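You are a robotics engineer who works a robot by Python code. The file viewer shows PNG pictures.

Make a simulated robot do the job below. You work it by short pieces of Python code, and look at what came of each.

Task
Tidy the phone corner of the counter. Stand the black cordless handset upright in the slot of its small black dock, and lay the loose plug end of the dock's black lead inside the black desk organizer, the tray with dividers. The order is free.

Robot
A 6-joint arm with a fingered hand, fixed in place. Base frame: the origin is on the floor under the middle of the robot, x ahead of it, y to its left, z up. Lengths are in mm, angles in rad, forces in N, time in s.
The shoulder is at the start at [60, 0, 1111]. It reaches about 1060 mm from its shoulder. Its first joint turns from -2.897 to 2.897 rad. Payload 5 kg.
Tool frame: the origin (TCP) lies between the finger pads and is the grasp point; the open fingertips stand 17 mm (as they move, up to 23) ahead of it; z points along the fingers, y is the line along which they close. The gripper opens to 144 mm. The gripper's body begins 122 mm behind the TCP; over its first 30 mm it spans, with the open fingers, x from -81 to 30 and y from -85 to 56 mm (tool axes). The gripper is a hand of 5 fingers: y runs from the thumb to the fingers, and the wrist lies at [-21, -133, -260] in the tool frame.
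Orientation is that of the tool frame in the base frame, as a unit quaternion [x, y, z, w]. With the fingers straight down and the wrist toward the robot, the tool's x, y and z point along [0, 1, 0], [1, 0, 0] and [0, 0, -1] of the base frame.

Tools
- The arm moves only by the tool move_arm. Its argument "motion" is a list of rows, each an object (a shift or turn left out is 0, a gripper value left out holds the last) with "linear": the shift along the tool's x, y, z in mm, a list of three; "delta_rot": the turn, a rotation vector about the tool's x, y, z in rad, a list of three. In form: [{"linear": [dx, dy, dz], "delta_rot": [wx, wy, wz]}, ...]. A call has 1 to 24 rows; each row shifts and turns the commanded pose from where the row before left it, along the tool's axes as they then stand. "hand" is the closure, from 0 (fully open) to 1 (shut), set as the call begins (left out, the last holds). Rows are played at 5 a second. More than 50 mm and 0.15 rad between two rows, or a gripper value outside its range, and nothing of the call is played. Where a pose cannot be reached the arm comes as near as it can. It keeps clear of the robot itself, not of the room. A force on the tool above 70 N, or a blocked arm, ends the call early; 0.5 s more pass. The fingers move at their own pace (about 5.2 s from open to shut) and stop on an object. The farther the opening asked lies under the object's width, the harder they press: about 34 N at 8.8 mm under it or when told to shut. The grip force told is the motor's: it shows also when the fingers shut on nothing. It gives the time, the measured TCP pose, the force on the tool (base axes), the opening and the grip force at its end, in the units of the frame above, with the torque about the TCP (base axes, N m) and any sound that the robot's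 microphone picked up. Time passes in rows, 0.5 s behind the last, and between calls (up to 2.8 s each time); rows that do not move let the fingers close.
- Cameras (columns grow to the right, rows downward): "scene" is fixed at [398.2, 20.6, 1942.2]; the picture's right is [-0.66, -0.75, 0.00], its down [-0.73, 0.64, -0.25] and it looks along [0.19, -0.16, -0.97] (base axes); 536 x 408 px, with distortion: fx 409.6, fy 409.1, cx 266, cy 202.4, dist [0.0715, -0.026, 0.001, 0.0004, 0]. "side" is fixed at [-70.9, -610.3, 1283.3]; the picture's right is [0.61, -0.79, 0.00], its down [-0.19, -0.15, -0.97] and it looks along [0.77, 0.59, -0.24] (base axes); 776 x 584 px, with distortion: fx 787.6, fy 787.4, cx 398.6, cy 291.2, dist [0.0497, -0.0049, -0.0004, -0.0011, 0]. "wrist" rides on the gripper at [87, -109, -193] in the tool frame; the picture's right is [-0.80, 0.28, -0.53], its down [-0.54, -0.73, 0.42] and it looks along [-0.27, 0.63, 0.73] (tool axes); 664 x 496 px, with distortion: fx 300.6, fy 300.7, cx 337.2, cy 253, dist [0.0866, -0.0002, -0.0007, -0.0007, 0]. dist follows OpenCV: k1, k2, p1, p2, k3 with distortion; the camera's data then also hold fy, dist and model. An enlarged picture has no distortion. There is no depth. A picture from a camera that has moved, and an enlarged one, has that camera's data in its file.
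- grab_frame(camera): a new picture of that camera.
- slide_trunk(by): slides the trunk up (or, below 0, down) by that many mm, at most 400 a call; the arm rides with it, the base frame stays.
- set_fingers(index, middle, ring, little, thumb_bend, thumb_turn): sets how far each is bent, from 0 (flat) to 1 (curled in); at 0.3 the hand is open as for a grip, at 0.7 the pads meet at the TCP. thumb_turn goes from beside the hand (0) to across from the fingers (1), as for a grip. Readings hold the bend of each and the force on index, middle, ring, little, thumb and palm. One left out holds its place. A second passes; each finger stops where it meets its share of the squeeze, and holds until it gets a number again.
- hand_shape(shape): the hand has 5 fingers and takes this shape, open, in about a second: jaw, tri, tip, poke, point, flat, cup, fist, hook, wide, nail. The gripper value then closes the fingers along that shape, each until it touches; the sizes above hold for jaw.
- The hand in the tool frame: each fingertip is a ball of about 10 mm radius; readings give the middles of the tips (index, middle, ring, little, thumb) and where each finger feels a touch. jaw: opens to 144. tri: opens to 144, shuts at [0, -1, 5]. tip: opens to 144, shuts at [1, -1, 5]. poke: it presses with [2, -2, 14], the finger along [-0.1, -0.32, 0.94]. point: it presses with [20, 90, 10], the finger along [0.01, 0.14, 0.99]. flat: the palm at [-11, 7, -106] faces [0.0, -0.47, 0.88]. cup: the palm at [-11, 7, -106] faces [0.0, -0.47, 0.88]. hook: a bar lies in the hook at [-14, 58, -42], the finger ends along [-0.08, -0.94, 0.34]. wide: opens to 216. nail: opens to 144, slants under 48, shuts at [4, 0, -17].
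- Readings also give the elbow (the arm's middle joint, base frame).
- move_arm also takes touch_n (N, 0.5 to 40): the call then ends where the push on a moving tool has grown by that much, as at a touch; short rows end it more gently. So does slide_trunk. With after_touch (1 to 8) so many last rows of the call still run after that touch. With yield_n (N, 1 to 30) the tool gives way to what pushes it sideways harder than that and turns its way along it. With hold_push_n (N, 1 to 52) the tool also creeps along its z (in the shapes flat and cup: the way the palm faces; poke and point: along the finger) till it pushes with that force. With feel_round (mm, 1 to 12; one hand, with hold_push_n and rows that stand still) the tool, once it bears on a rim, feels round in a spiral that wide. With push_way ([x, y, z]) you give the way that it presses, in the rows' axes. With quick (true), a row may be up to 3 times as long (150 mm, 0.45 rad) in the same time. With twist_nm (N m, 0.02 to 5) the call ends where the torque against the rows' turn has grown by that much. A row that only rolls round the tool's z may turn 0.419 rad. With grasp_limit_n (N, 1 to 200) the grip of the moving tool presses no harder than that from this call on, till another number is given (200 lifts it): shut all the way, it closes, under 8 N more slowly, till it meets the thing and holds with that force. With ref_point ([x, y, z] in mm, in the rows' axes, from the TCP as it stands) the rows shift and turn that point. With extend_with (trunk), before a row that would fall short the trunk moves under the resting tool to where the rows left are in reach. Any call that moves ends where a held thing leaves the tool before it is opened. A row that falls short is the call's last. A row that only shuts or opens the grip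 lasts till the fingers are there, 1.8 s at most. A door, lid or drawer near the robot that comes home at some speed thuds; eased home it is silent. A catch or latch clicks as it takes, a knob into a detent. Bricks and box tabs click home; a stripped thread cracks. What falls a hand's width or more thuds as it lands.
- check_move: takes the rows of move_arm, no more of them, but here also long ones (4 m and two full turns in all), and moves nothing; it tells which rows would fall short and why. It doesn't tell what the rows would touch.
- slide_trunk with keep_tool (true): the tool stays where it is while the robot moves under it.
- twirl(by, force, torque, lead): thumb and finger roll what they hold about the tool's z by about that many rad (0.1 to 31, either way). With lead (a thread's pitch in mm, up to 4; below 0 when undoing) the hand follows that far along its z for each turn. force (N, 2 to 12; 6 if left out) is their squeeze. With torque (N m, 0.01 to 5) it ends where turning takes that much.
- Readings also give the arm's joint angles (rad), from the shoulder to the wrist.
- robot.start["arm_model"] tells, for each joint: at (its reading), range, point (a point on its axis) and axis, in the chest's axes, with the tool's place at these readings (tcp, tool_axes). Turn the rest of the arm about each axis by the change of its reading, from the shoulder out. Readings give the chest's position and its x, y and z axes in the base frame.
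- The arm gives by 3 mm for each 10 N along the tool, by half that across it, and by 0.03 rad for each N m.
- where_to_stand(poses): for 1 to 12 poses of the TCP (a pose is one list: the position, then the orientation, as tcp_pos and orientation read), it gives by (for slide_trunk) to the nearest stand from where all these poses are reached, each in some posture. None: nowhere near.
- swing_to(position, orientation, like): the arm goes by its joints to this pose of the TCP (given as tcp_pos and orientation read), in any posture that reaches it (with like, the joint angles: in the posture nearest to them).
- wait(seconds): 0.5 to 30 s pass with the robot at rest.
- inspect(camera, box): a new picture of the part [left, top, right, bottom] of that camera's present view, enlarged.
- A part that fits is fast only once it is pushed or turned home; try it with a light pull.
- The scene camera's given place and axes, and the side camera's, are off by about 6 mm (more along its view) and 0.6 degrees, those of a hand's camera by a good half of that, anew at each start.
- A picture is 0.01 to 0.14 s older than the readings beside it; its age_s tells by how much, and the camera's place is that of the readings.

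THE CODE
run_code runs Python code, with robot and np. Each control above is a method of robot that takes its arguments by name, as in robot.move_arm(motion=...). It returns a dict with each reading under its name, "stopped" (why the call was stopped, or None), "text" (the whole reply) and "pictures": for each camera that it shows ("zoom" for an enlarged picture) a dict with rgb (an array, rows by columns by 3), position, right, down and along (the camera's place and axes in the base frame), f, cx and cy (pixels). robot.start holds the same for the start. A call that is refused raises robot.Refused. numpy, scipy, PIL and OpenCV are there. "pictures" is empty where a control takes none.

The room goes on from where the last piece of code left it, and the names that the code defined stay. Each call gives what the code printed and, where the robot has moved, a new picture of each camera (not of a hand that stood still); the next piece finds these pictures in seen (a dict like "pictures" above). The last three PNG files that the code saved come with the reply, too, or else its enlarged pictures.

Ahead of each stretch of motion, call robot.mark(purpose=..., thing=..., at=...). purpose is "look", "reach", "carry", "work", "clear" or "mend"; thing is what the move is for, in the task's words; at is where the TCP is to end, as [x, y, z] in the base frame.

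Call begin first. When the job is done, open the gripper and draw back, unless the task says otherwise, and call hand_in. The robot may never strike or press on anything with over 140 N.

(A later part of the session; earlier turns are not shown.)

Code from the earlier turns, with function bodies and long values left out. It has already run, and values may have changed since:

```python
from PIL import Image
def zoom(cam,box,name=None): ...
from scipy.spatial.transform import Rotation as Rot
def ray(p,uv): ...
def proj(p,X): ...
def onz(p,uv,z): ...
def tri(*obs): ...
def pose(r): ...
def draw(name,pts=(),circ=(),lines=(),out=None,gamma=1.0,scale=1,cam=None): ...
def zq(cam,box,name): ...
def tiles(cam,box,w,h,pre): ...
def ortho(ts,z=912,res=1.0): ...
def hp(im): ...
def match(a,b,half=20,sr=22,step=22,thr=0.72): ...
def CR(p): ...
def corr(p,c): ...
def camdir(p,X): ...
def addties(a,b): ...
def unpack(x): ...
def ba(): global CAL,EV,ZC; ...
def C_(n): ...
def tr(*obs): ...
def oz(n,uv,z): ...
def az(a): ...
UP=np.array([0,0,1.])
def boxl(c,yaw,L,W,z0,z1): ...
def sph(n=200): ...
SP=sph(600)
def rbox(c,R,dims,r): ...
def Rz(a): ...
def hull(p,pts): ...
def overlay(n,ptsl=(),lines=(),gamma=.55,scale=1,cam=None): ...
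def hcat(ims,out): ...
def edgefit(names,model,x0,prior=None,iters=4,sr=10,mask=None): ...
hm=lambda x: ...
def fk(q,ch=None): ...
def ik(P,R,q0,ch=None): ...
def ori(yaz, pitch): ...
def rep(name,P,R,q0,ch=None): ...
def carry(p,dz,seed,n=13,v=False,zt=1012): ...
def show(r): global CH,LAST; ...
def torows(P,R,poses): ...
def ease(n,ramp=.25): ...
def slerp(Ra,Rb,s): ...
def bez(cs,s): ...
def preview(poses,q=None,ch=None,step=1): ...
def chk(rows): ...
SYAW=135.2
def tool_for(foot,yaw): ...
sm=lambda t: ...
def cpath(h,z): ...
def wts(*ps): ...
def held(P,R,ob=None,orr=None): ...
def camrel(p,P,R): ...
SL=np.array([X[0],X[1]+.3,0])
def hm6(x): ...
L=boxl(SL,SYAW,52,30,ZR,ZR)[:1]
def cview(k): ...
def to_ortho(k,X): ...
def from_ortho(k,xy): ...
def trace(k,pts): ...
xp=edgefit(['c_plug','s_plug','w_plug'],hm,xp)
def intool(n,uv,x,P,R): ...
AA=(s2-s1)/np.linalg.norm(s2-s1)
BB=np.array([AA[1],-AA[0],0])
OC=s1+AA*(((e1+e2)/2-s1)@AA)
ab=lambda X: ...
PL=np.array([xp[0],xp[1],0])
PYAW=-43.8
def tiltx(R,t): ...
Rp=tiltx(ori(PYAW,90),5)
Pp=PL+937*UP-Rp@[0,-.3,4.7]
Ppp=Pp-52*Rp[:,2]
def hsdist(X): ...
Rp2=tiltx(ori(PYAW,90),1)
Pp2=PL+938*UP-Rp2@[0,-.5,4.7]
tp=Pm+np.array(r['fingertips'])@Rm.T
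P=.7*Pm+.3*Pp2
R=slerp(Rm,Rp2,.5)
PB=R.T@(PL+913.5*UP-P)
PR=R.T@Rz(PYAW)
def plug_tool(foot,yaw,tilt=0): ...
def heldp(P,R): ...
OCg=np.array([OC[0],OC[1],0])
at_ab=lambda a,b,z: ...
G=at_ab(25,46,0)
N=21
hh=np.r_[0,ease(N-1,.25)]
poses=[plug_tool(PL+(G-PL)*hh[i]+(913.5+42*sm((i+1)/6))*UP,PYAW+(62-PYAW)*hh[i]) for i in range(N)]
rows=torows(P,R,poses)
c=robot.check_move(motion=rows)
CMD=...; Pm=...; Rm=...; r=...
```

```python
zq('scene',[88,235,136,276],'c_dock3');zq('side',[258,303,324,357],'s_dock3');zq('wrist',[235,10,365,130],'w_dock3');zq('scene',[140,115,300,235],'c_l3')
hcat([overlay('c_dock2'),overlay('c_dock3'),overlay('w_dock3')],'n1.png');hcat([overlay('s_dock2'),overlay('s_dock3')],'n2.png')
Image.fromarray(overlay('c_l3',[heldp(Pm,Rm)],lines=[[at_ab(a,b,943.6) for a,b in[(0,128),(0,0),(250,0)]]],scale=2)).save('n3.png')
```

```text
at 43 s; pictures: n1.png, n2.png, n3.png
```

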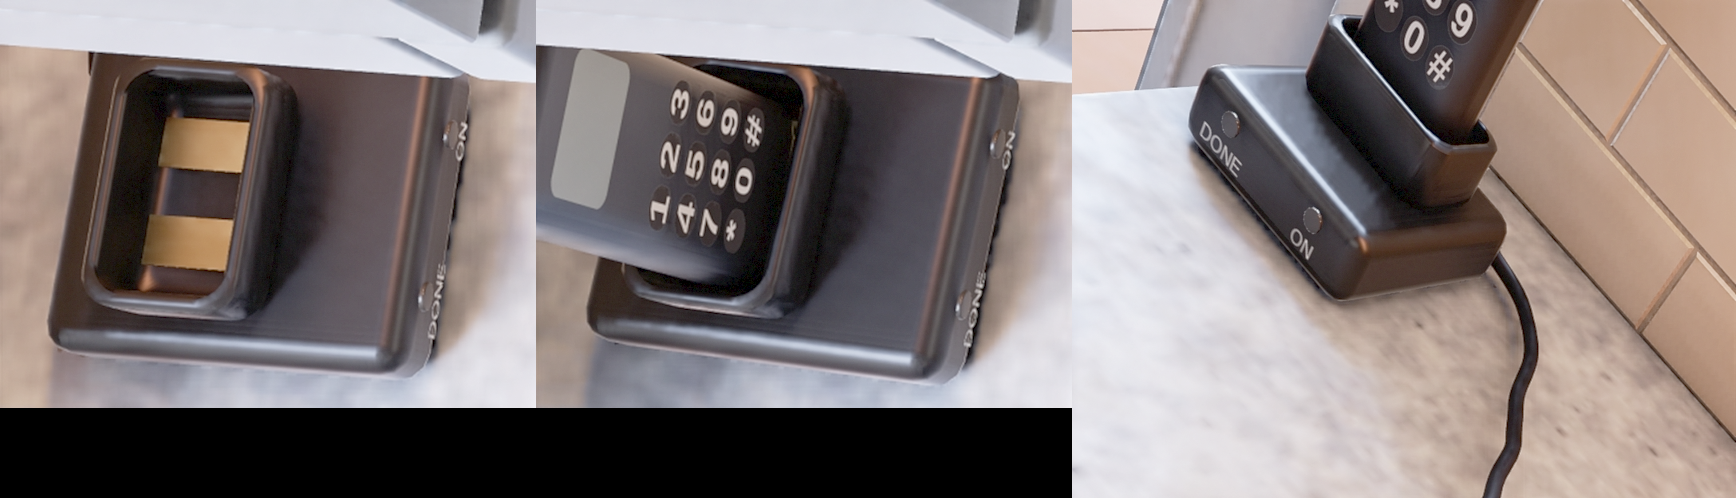

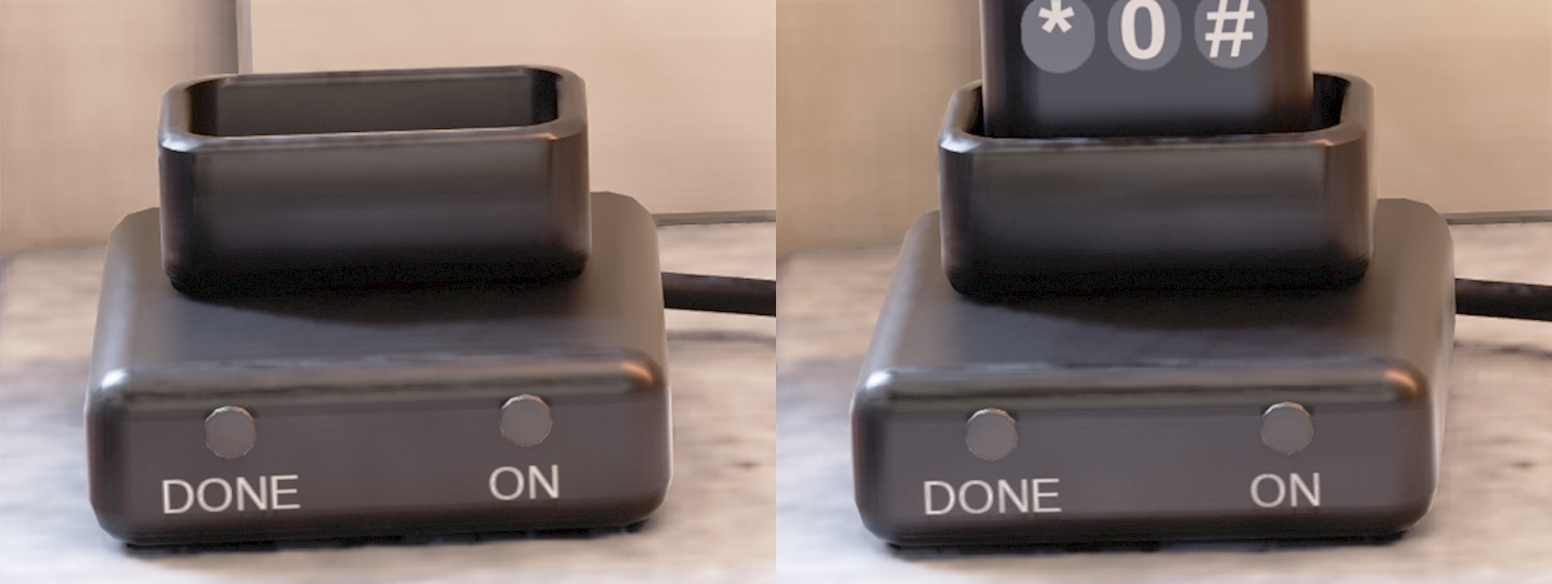

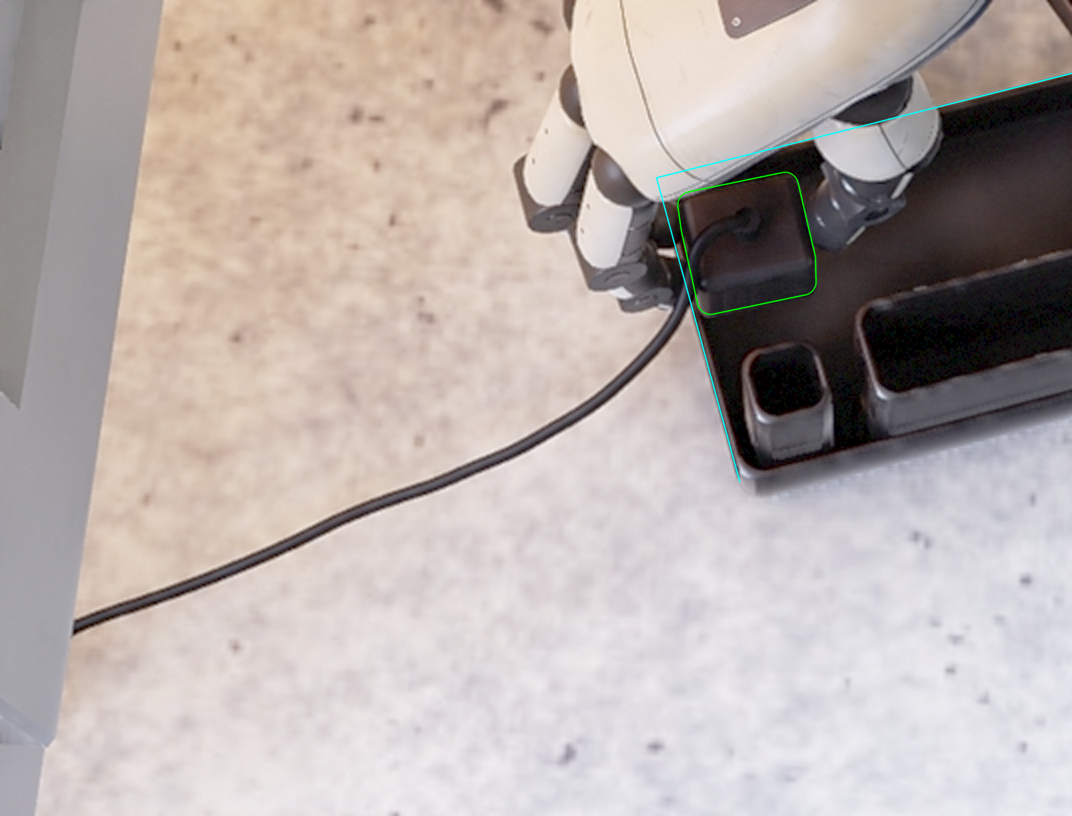

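```python
P=.5*(Pm+CMD[0]);R=slerp(Rm,CMD[1],.5)
PIV=np.array([-18,0,5.])
def piv_tool(pv,yaw,tilt):
    Ro=Rz(yaw)@Rot.from_euler('y',-tilt,degrees=True).as_matrix();return plug_tool(pv-Ro@PIV,yaw,tilt)
pv0=P+R@(PB+PR@PIV);YF,TF=46,17
pv1=at_ab(34,39,0)-18*az(YF)
zs=pv0[2]-np.cumsum([1.5,3,4.5,5,5,5,4.5,3.5,2.5,1.5,1.2,1.2,1.2,1.2,1.2])
poses=[]
for i,z in enumerate(zs):
    s=sm((i+1)/6);t=sm((i+1)/8);pv=pv0+(pv1-pv0)*s;pv[2]=z
    poses.append(piv_tool(pv,62+(YF-62)*s,TF*t))
for Pq,Rq in poses:
    X=np.array([ab(x) for x in heldp(Pq,Rq)[::3]]);low=X[X[:,2]<945]
    print('plug zmin %.1f'%X[:,2].min(),'amin,bmin under rim',low[:,:2].min(0).round(1) if len(low) else None,'index',ab(Pq+Rq@[12.5,30,4.8]).round(),'thumb',ab(Pq+Rq@[0,-32,4]).round(),ab(Pq+Rq@[0,-50,-45]).round())
rows=torows(P,R,poses);c=robot.check_move(motion=rows);print(c['text']);preview(poses,step=7)
```

```text
plug zmin 954.3 amin,bmin under rim None index [ -5.  57. 981.] thumb [ 57.  48. 980.] [  77.   50. 1028.]
plug zmin 951.3 amin,bmin under rim None index [ -4.  54. 979.] thumb [ 59.  49. 976.] [  80.   51. 1024.]
plug zmin 946.9 amin,bmin under rim None index [ -1.  50. 977.] thumb [ 62.  49. 971.] [  85.   53. 1018.]
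plug zmin 941.9 amin,bmin under rim [40.6 26.4] index [  2.  47. 975.] thumb [ 65.  50. 965.] [  90.   56. 1011.]
plug zmin 936.8 amin,bmin under rim [ 9.6 17.6] index [  5.  44. 972.] thumb [ 67.  50. 959.] [  94.   59. 1003.]
plug zmin 931.8 amin,bmin under rim [ 8.6 14.8] index [  7.  43. 969.] thumb [ 68.  51. 953.] [ 97.  60. 996.]
plug zmin 927.3 amin,bmin under rim [ 8.8 14.7] index [  8.  44. 966.] thumb [ 69.  51. 948.] [ 99.  61. 990.]
plug zmin 923.8 amin,bmin under rim [ 8.9 14.7] index [  9.  44. 963.] thumb [ 69.  51. 945.] [ 99.  61. 986.]
plug zmin 921.3 amin,bmin under rim [ 8.9 14.7] index [  9.  44. 961.] thumb [ 69.  51. 942.] [ 99.  61. 983.]
plug zmin 919.8 amin,bmin under rim [ 8.9 14.7] index [  9.  44. 959.] thumb [ 69.  51. 941.] [ 99.  61. 982.]
plug zmin 918.6 amin,bmin under rim [ 8.9 14.7] index [  9.  44. 958.] thumb [ 69.  51. 939.] [ 99.  61. 980.]
plug zmin 917.4 amin,bmin under rim [ 8.9 14.7] index [  9.  44. 957.] thumb [ 69.  51. 938.] [ 99.  61. 979.]
plug zmin 916.2 amin,bmin under rim [ 8.9 14.7] index [  9.  44. 955.] thumb [ 69.  51. 937.] [ 99.  61. 978.]
plug zmin 915.0 amin,bmin under rim [ 8.9 14.7] index [  9.  44. 954.] thumb [ 69.  51. 936.] [ 99.  61. 977.]
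plug zmin 913.8 amin,bmin under rim [ 8.9 14.7] index [  9.  44. 953.] thumb [ 69.  51. 935.] [ 99.  61. 976.]
every row is in reach
fingertips at the last pose, as now bent (base frame): [[721.0, -187.0, 953.0], [738.0, -204.0, 953.0], [710.0, -267.0, 1035.0], [720.0, -281.0, 1041.0], [688.0, -238.0, 935.0]]
0 [ 711. -201.  985.] [ 0.51  0.85  1.1   0.27  1.52 -2.26] e0 minz 980 hs 380 u -78 cam -285 1196 wr -263 1241
7 [ 708. -217.  958.] [ 0.63  0.81  1.36  0.72  1.35 -2.41] e0 minz 945 hs 398 u -115 cam -332 1123 wr -352 1164
14 [ 708. -217.  948.] [ 0.63  0.83  1.36  0.73  1.34 -2.42] e0 minz 935 hs 398 u -115 cam -332 1113 wr -352 1154
at 43 s; pictures: scene, wrist, side
```

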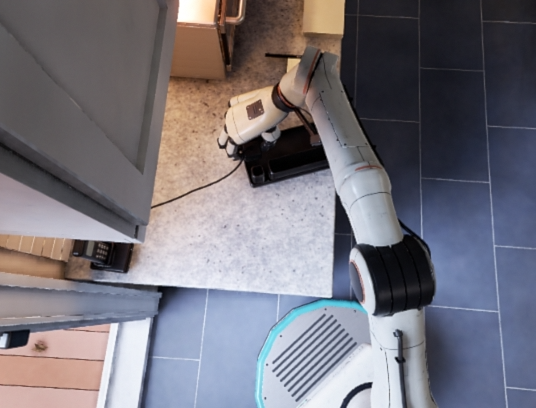

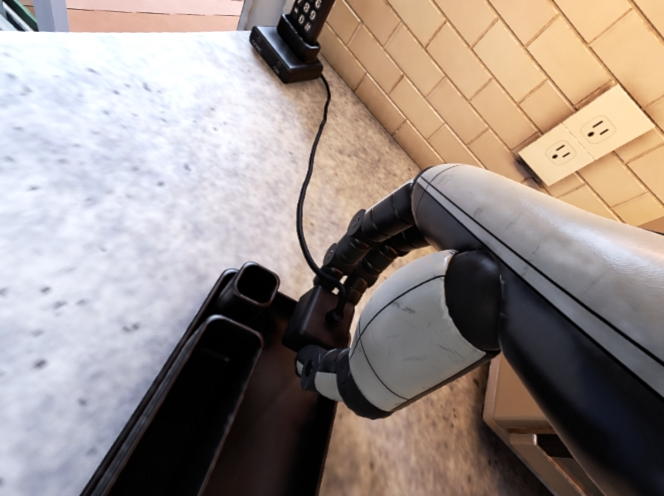

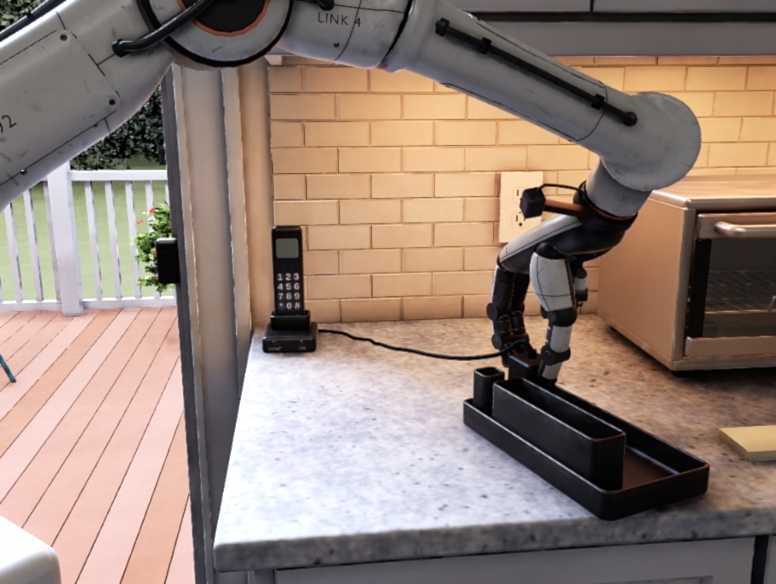

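```python
robot.mark(purpose='carry',thing="plug end of the dock's lead into the desk organizer",at=poses[-3][0].round(1).tolist())
r=robot.move_arm(motion=rows,touch_n=2.5);show(r)
Pm,Rm=pose(r);print('plug zmin',heldp(Pm,Rm)[:,2].min(),ab(Pm))
zq('wrist',[200,170,420,420],'w_p5');zq('side',[450,290,620,430],'s_p5');zq('scene',[200,105,310,195],'c_p5');zq('scene',[88,235,136,276],'c_dock4')
Image.fromarray(overlay('w_p5',gamma=.45)).save('p1.png')
Image.fromarray(overlay('s_p5')).save('p2.png')
hcat([overlay('c_p5',gamma=.45,scale=1.5),overlay('c_dock4')],'p3.png')
```

```text
time_s: 46.5
tcp_pos: [707.4, -218.5, 953.5]
orientation: [0.368, 0.917, 0.142, 0.056]
force: [0.7, 0.4, 1.4]
torque: [-0.01, 0.04, -0.03]
gripper_width: 40.3
grip_force: 11.9
shape: tri
bend: [0.59, 0.59, 1.0, 1.0, 0.59, 1.0]
finger forces: [5.9, 5.5, 0.0, 0.0, 11.1, 0.0]
fingertips: [[12.7, 30.2, 4.7], [-11.6, 30.0, 5.3], [-35.7, -5.6, -92.6], [-53.2, -6.5, -100.2], [0.1, -32.1, 3.8]]
touch: [[12.1, 21.6, 4.6], [-12.4, 22.5, 4.5], -, -, [0.4, -23.4, 3.6]]
joint angles: [0.632, 0.819, 0.0, 1.36, 0.719, 1.347, -2.41]
elbow: [293.4, -170.2, 1364.3]
joints allow a turn about the tool's z of: [1.222, -0.698]
trunk travel left (down, up): [-559.0, 31.0]
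chest position: [0.6, -0.7, 1149.6]
chest axes: [[1.0, 0.0, -0.0013], [0.0, 1.0, 0.0006], [0.0013, -0.0006, 1.0]]
stopped in row 14: the force on the tool changed by as much as was asked; the commanded pose now lies on the row's line, as far along as the tool got
plug zmin 919.0557947297356 [ 42.95  41.94 953.5 ]
at 46 s; pictures: scene, wrist, side, p1.png, p2.png, p3.png
```

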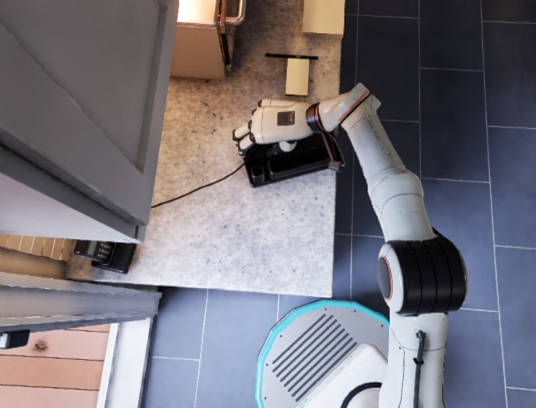

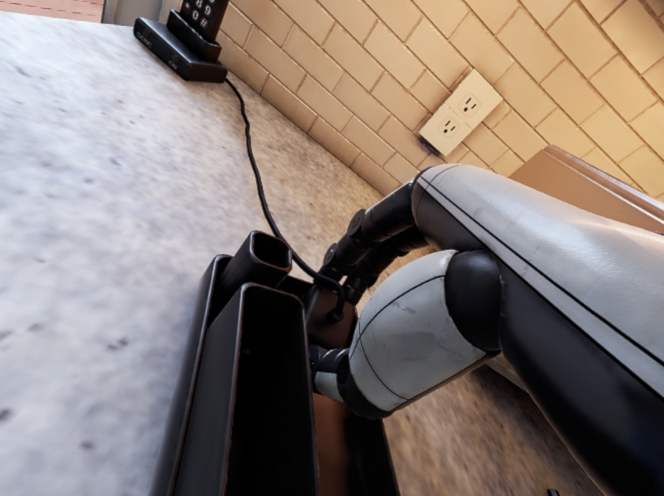

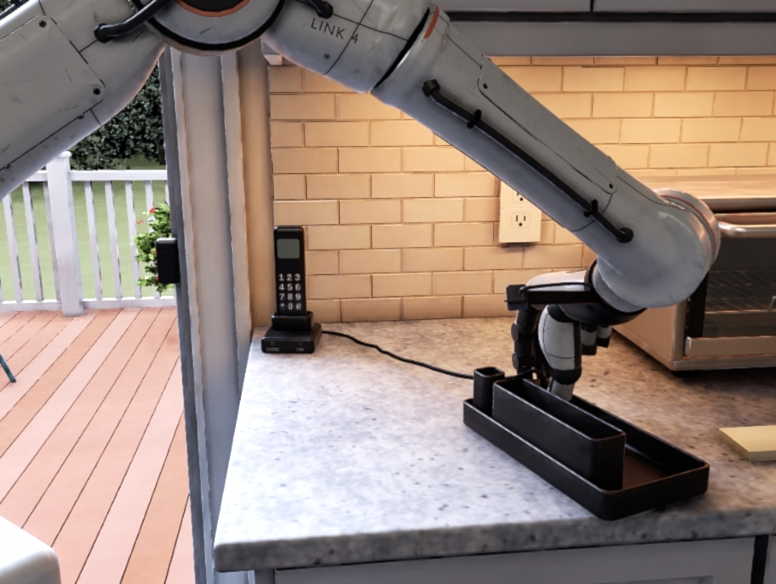

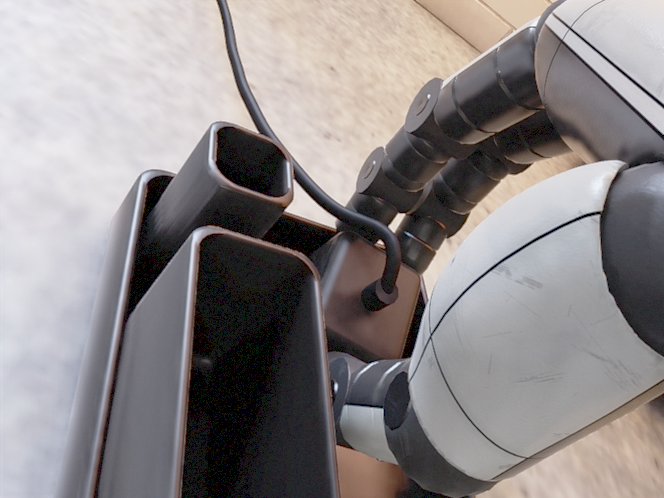

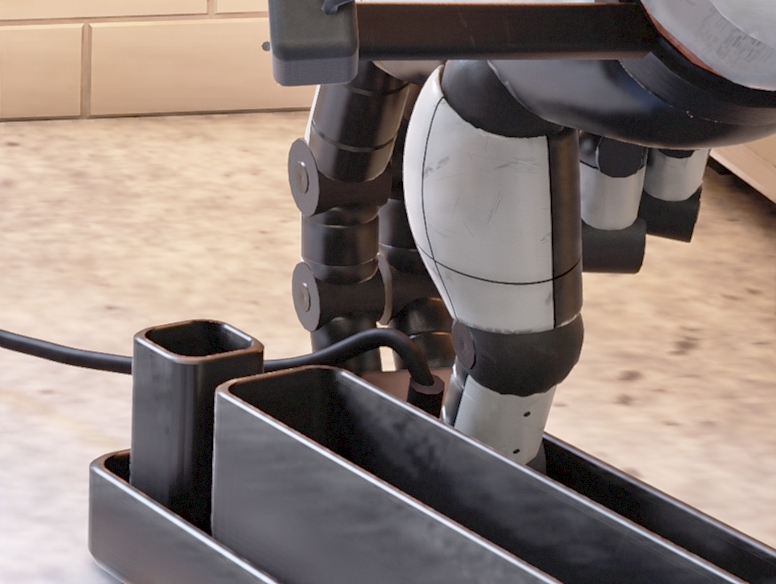

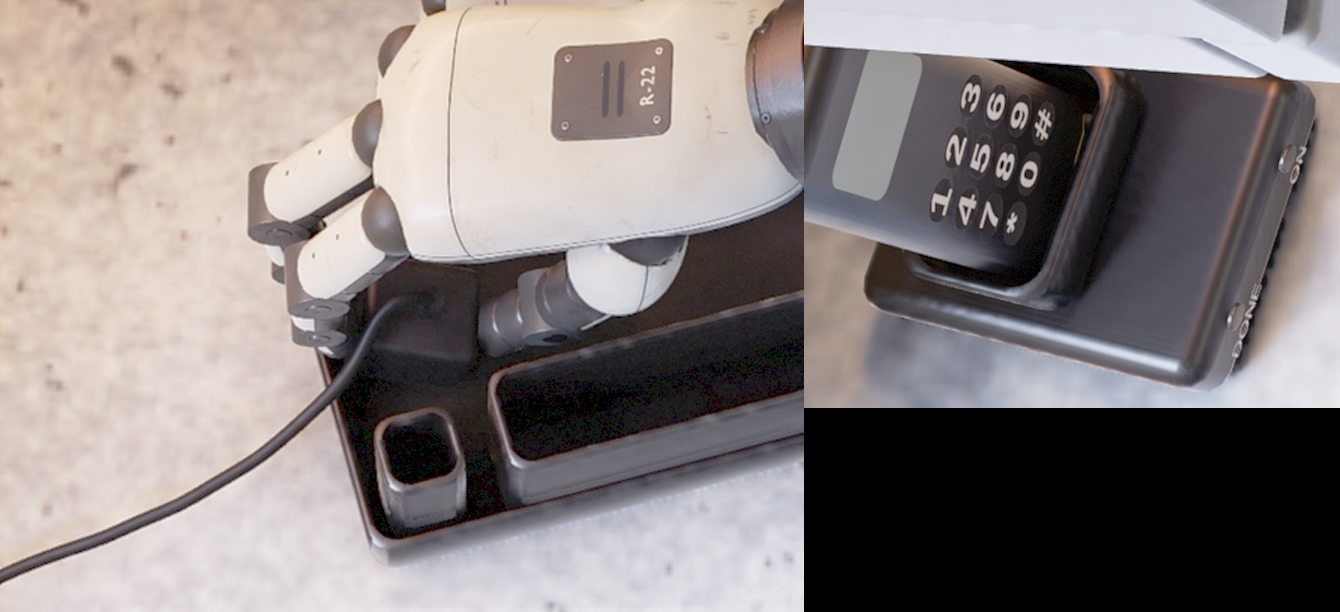

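```python
P,R=pose(LAST)
robot.mark(purpose='clear',thing="plug end of the dock's lead",at=(P+2*UP).round(1).tolist())
r=robot.move_arm(motion=torows(P,R,[(P+d*UP,R) for d in(.3,1,1.7,2)]),hand=0.59);show(r)
zq('wrist',[250,220,400,400],'w_p6');zq('side',[450,290,620,430],'s_p6');zq('scene',[220,115,300,180],'c_p6')
Image.fromarray(overlay('w_p6',gamma=.45)).save('q1.png')
Image.fromarray(overlay('s_p6')).save('q2.png')
Image.fromarray(overlay('c_p6',gamma=.45,scale=1.7)).save('q3.png')
```

```text
time_s: 48.6
tcp_pos: [708.5, -217.8, 954.3]
orientation: [0.368, 0.917, 0.144, 0.057]
force: [-0.8, 0.2, -0.9]
torque: [0.01, 0.02, 0.0]
gripper_width: 59.8
grip_force: 0.1
shape: tri
bend: [0.54, 0.53, 0.95, 0.96, 0.52, 1.0]
finger forces: [0.0, 0.0, 0.1, 0.0, 0.4, 0.1]
fingertips: [[12.1, 39.5, 5.3], [-11.7, 39.2, 5.5], [-36.0, -11.0, -77.4], [-51.0, -11.8, -87.5], [0.6, -41.0, 4.0]]
touch: [-, -, -, -, [-6.3, -31.6, 7.1]]
joint angles: [0.632, 0.817, 0.0, 1.356, 0.717, 1.349, -2.409]
elbow: [293.4, -170.2, 1364.3]
joints allow a turn about the tool's z of: [1.222, -0.698]
trunk travel left (down, up): [-559.0, 31.0]
chest position: [0.7, -0.7, 1149.6]
chest axes: [[1.0, 0.0, -0.0014], [0.0, 1.0, 0.0006], [0.0014, -0.0006, 1.0]]
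at 49 s; pictures: scene, wrist, side, q1.png, q2.png, q3.png
```

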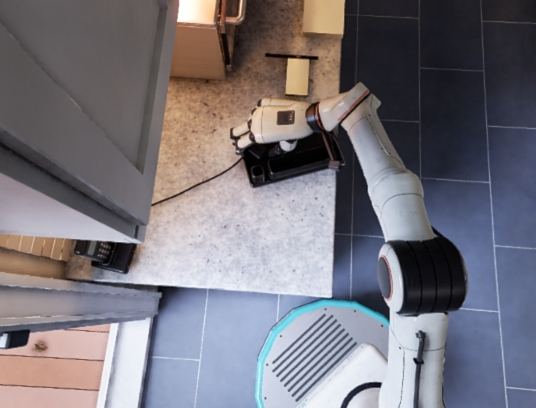

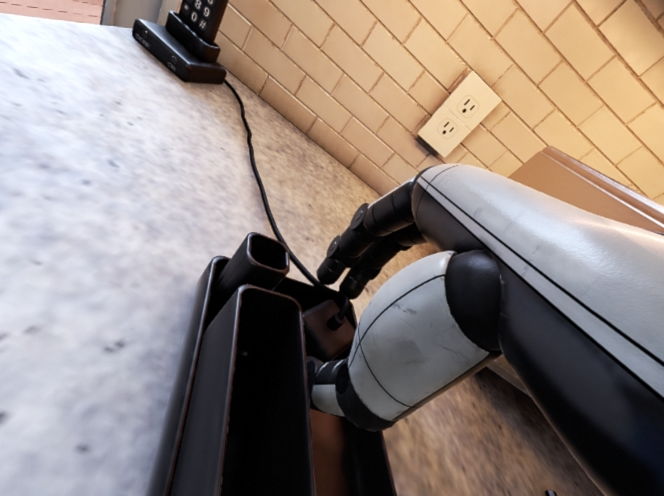

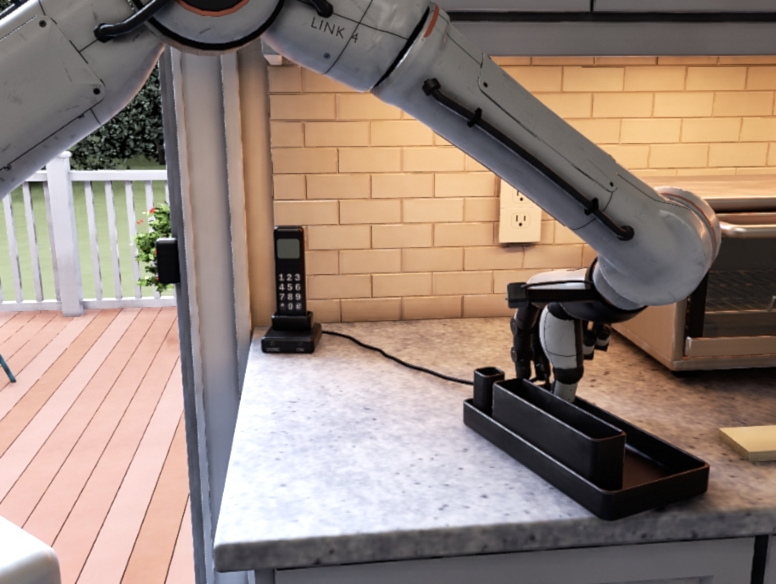

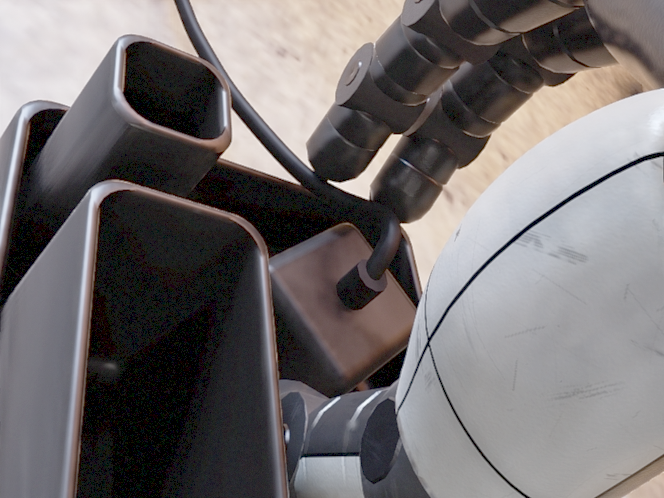

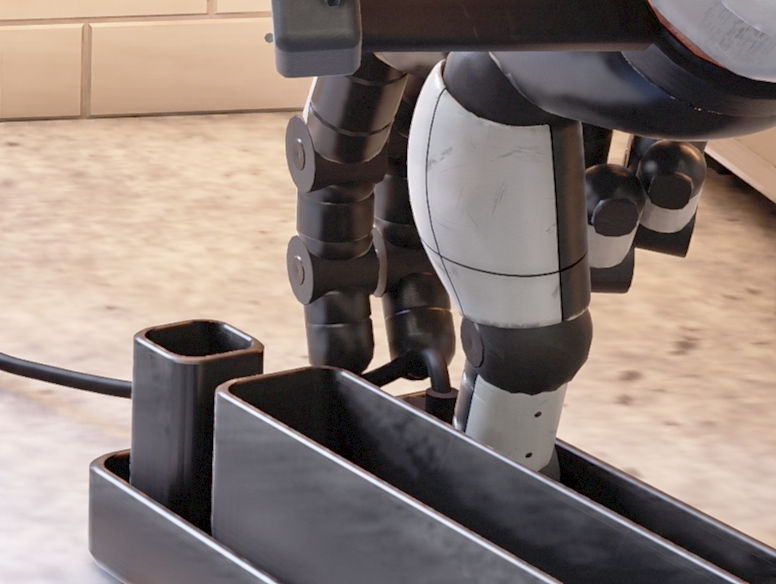

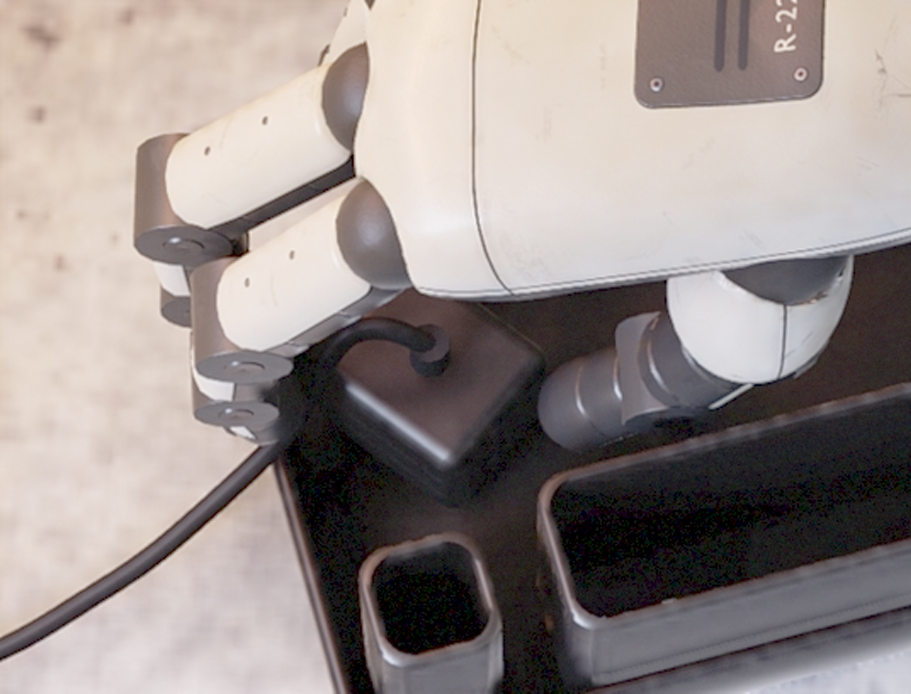

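```python
P,R=pose(LAST)
E=np.array([590,-270,1140.])
poses=[(bez([P,P+85*UP-4*BB+3*AA,P+150*UP+[-25,-15,0],E],s),R) for s in ease(15,.3)]
rows=torows(P,R,poses)
for Pq,Rq in poses[:7]: print(ab(Pq+Rq@[0,-45,4]).round())
c=robot.check_move(motion=rows);print(c['text'])
if 'every row' in c['text']:
    robot.mark(purpose='clear',thing="plug end of the dock's lead",at=E.tolist())
    r=robot.move_arm(motion=rows,hand=0.0);show(r)
zq('wrist',[60,90,330,330],'w_p7');zq('side',[215,200,385,365],'s_d7');zq('scene',[220,115,300,180],'c_p7');zq('scene',[60,225,140,285],'c_d7');zq('side',[450,330,620,450],'s_p7')
hcat([overlay('w_p7',gamma=.45),overlay('s_p7')],'r1.png')
hcat([overlay('s_d7'),overlay('c_d7',lines=L,scale=1.4)],'r2.png')
Image.fromarray(overlay('c_p7',gamma=.45,scale=1.7)).save('r3.png')
```

```text
[ 81.  54. 939.]
[ 82.  54. 947.]
[ 83.  54. 960.]
[ 85.  54. 978.]
[  88.   57. 1000.]
[  93.   60. 1020.]
[ 100.   66. 1039.]
every row is in reach
fingertips at the last pose, as now bent (base frame): [[607.0, -232.0, 1148.0], [625.0, -248.0, 1147.0], [591.0, -318.0, 1211.0], [599.0, -332.0, 1220.0], [563.0, -296.0, 1124.0]]
time_s: 52.5
tcp_pos: [588.6, -268.1, 1140.0]
orientation: [0.368, 0.917, 0.144, 0.058]
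force: [0.1, 0.7, 0.6]
torque: [0.01, 0.0, 0.01]
gripper_width: 137.1
grip_force: 0.1
shape: tri
bend: [0.3, 0.3, 0.95, 0.96, 0.33, 0.97]
finger forces: [0.0, 0.0, 0.1, 0.0, 0.1, 0.1]
fingertips: [[13.3, 81.5, 5.1], [-12.5, 81.8, 5.6], [-36.4, -9.5, -77.1], [-51.0, -11.8, -87.5], [0.1, -83.1, 2.7]]
joint angles: [0.824, 0.449, 0.0, 1.473, 0.456, 1.698, -2.412]
elbow: [186.7, -136.4, 1452.4]
joints allow a turn about the tool's z of: [1.396, -0.524]
trunk travel left (down, up): [-559.0, 31.0]
chest position: [0.1, -0.8, 1149.6]
chest axes: [[1.0, 0.0, -0.0009], [0.0, 1.0, 0.0007], [0.0009, -0.0007, 1.0]]
at 54 s; pictures: scene, wrist, side, r1.png, r2.png, r3.png
```

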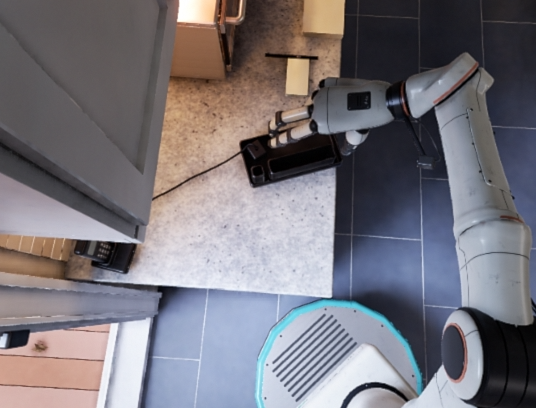

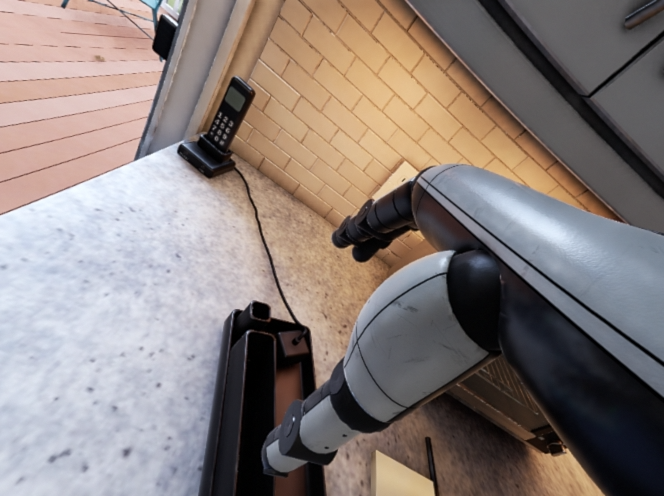

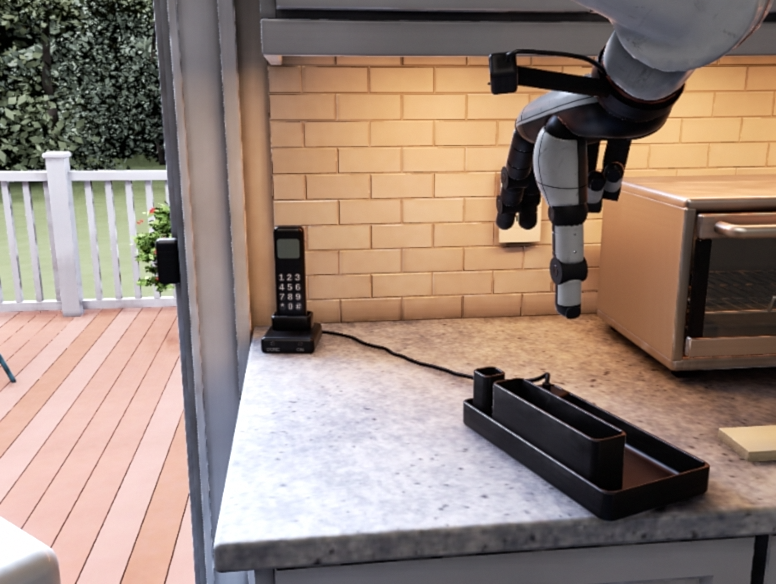

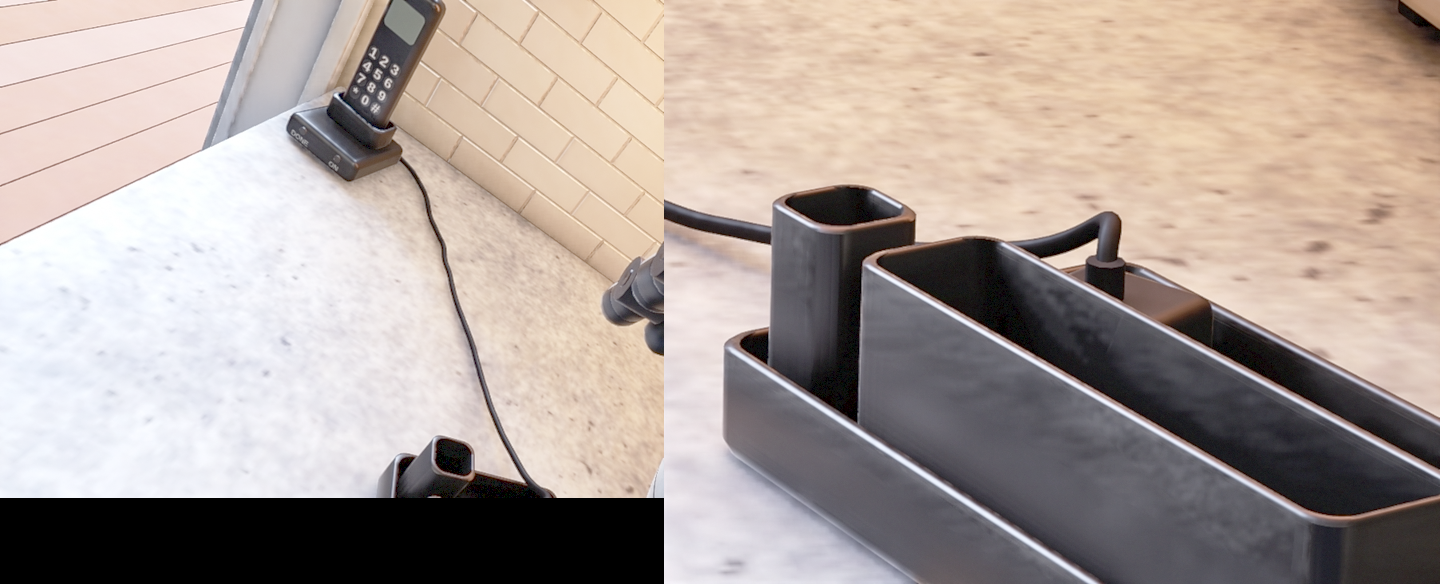

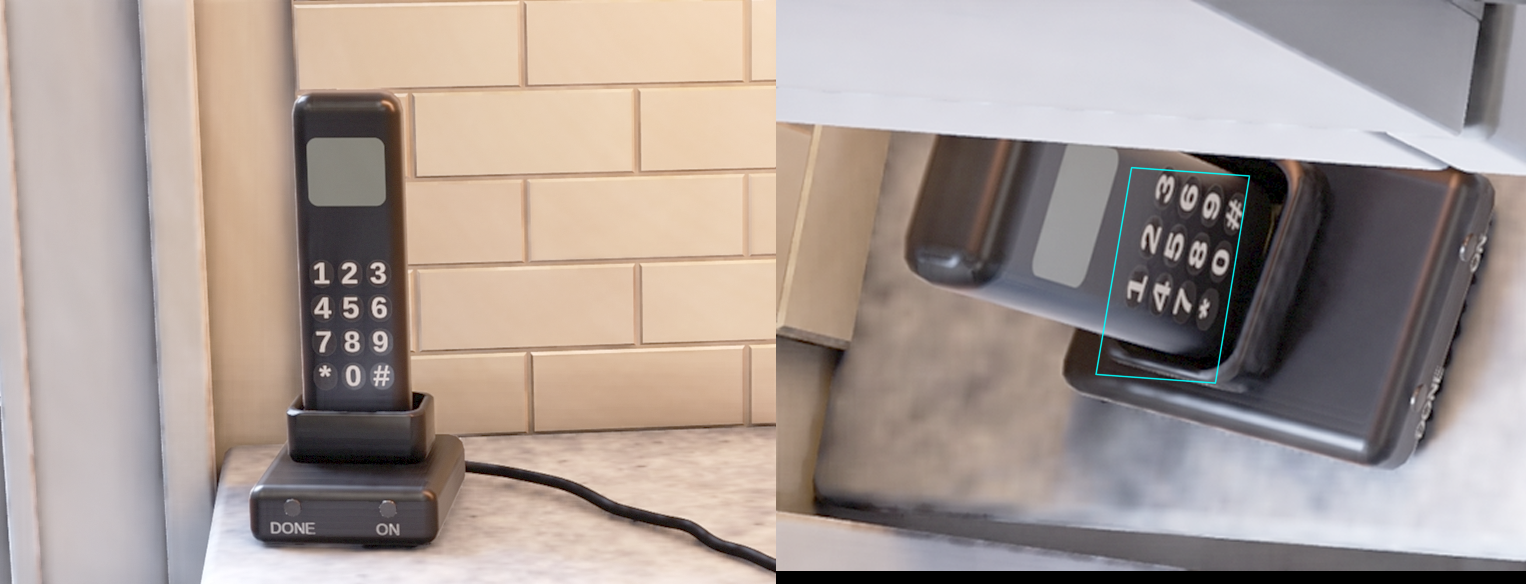

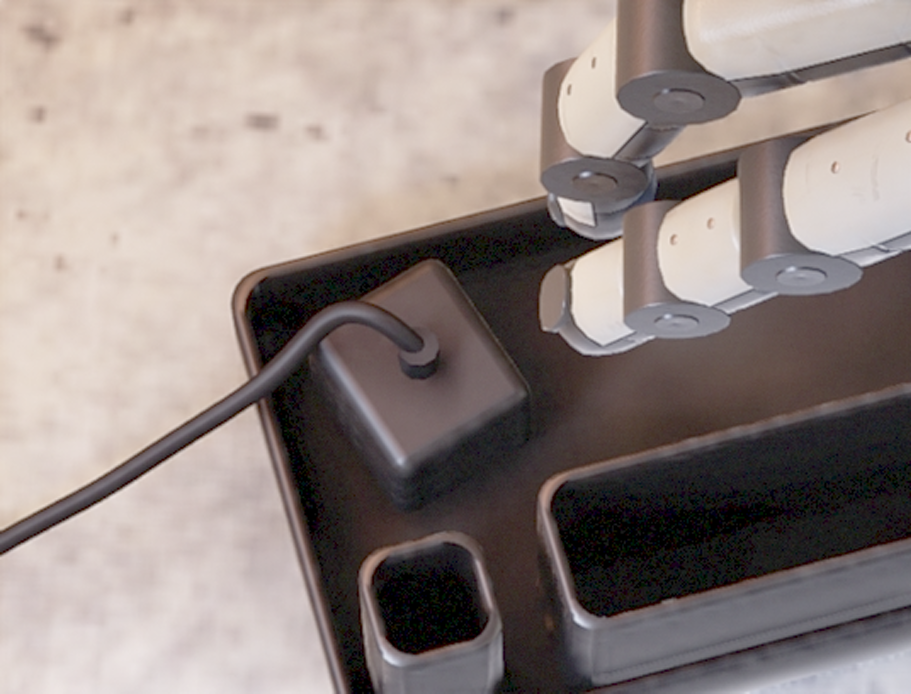

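```python
X,e=tr(('c_p7',(419/1.7,349/1.7)),('s_p7',(1105-664,262)));print('plug boot (along, across, z)',ab(X),e)
a,_=tr(('c_d7',((1467-776)/1.4,247/1.4)),('s_d7',(388,509)));b,_=tr(('c_d7',((1418-776)/1.4,396/1.4)),('s_d7',(292,507)))
print('dock turn',np.degrees(np.arctan2(*(b-a)[[1,0]]))-SYAW,'front shift',(a+b)/2-(tr(('c_dock2',(721/1.6,215/1.6)),('s_dock2',(526,420)))[0]+tr(('c_dock2',(682/1.6,474/1.6)),('s_dock2',(230,432)))[0])/2)
x7=edgefit(['s_d7','c_d7'],hm6,[739,226,941,126,0,0]);print(x7[:2]-SL[:2])
robot.wait(seconds=1.5)
zq('scene',[220,115,300,180],'c_p8');zq('wrist',[255,305,335,380],'w_p8')
hcat([overlay('c_p7',gamma=.45),overlay('c_p8',gamma=.45),overlay('w_p8',gamma=.45)],'s1.png')
```

```text
plug boot (along, across, z) [ 40.46  37.86 960.71] [0.43 0.43]
dock turn -9.60218926380935 front shift [-7.39 -0.4   0.04]
fit [737.93 226.41 939.92 125.22   2.84  -0.57] med 0.5835283916918188
[-5.87 -8.71]
at 58 s; pictures: scene, wrist, side, s1.png
```

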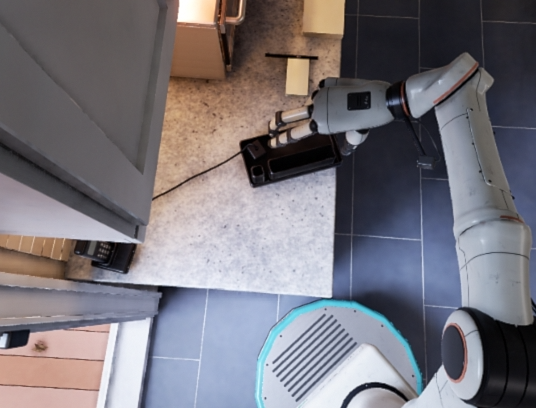

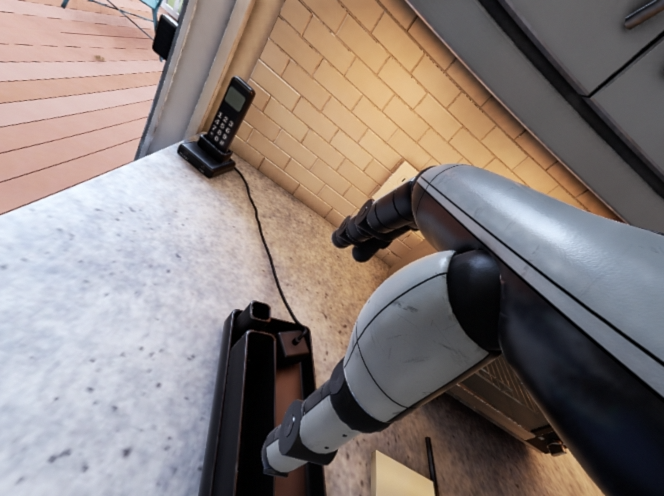

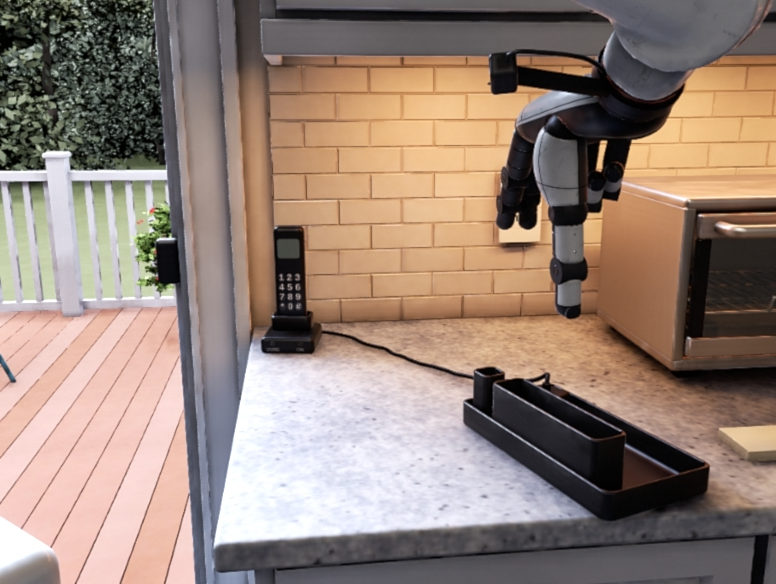

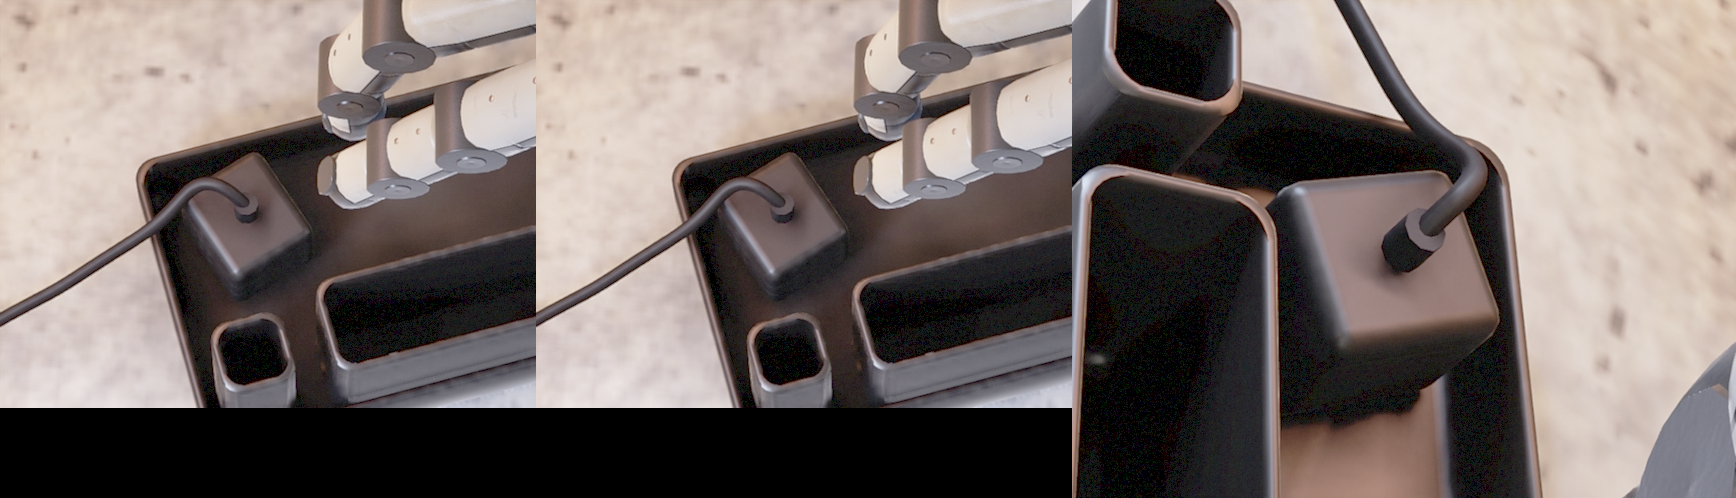

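Request:
hand_in()

```text
Handed in.
```

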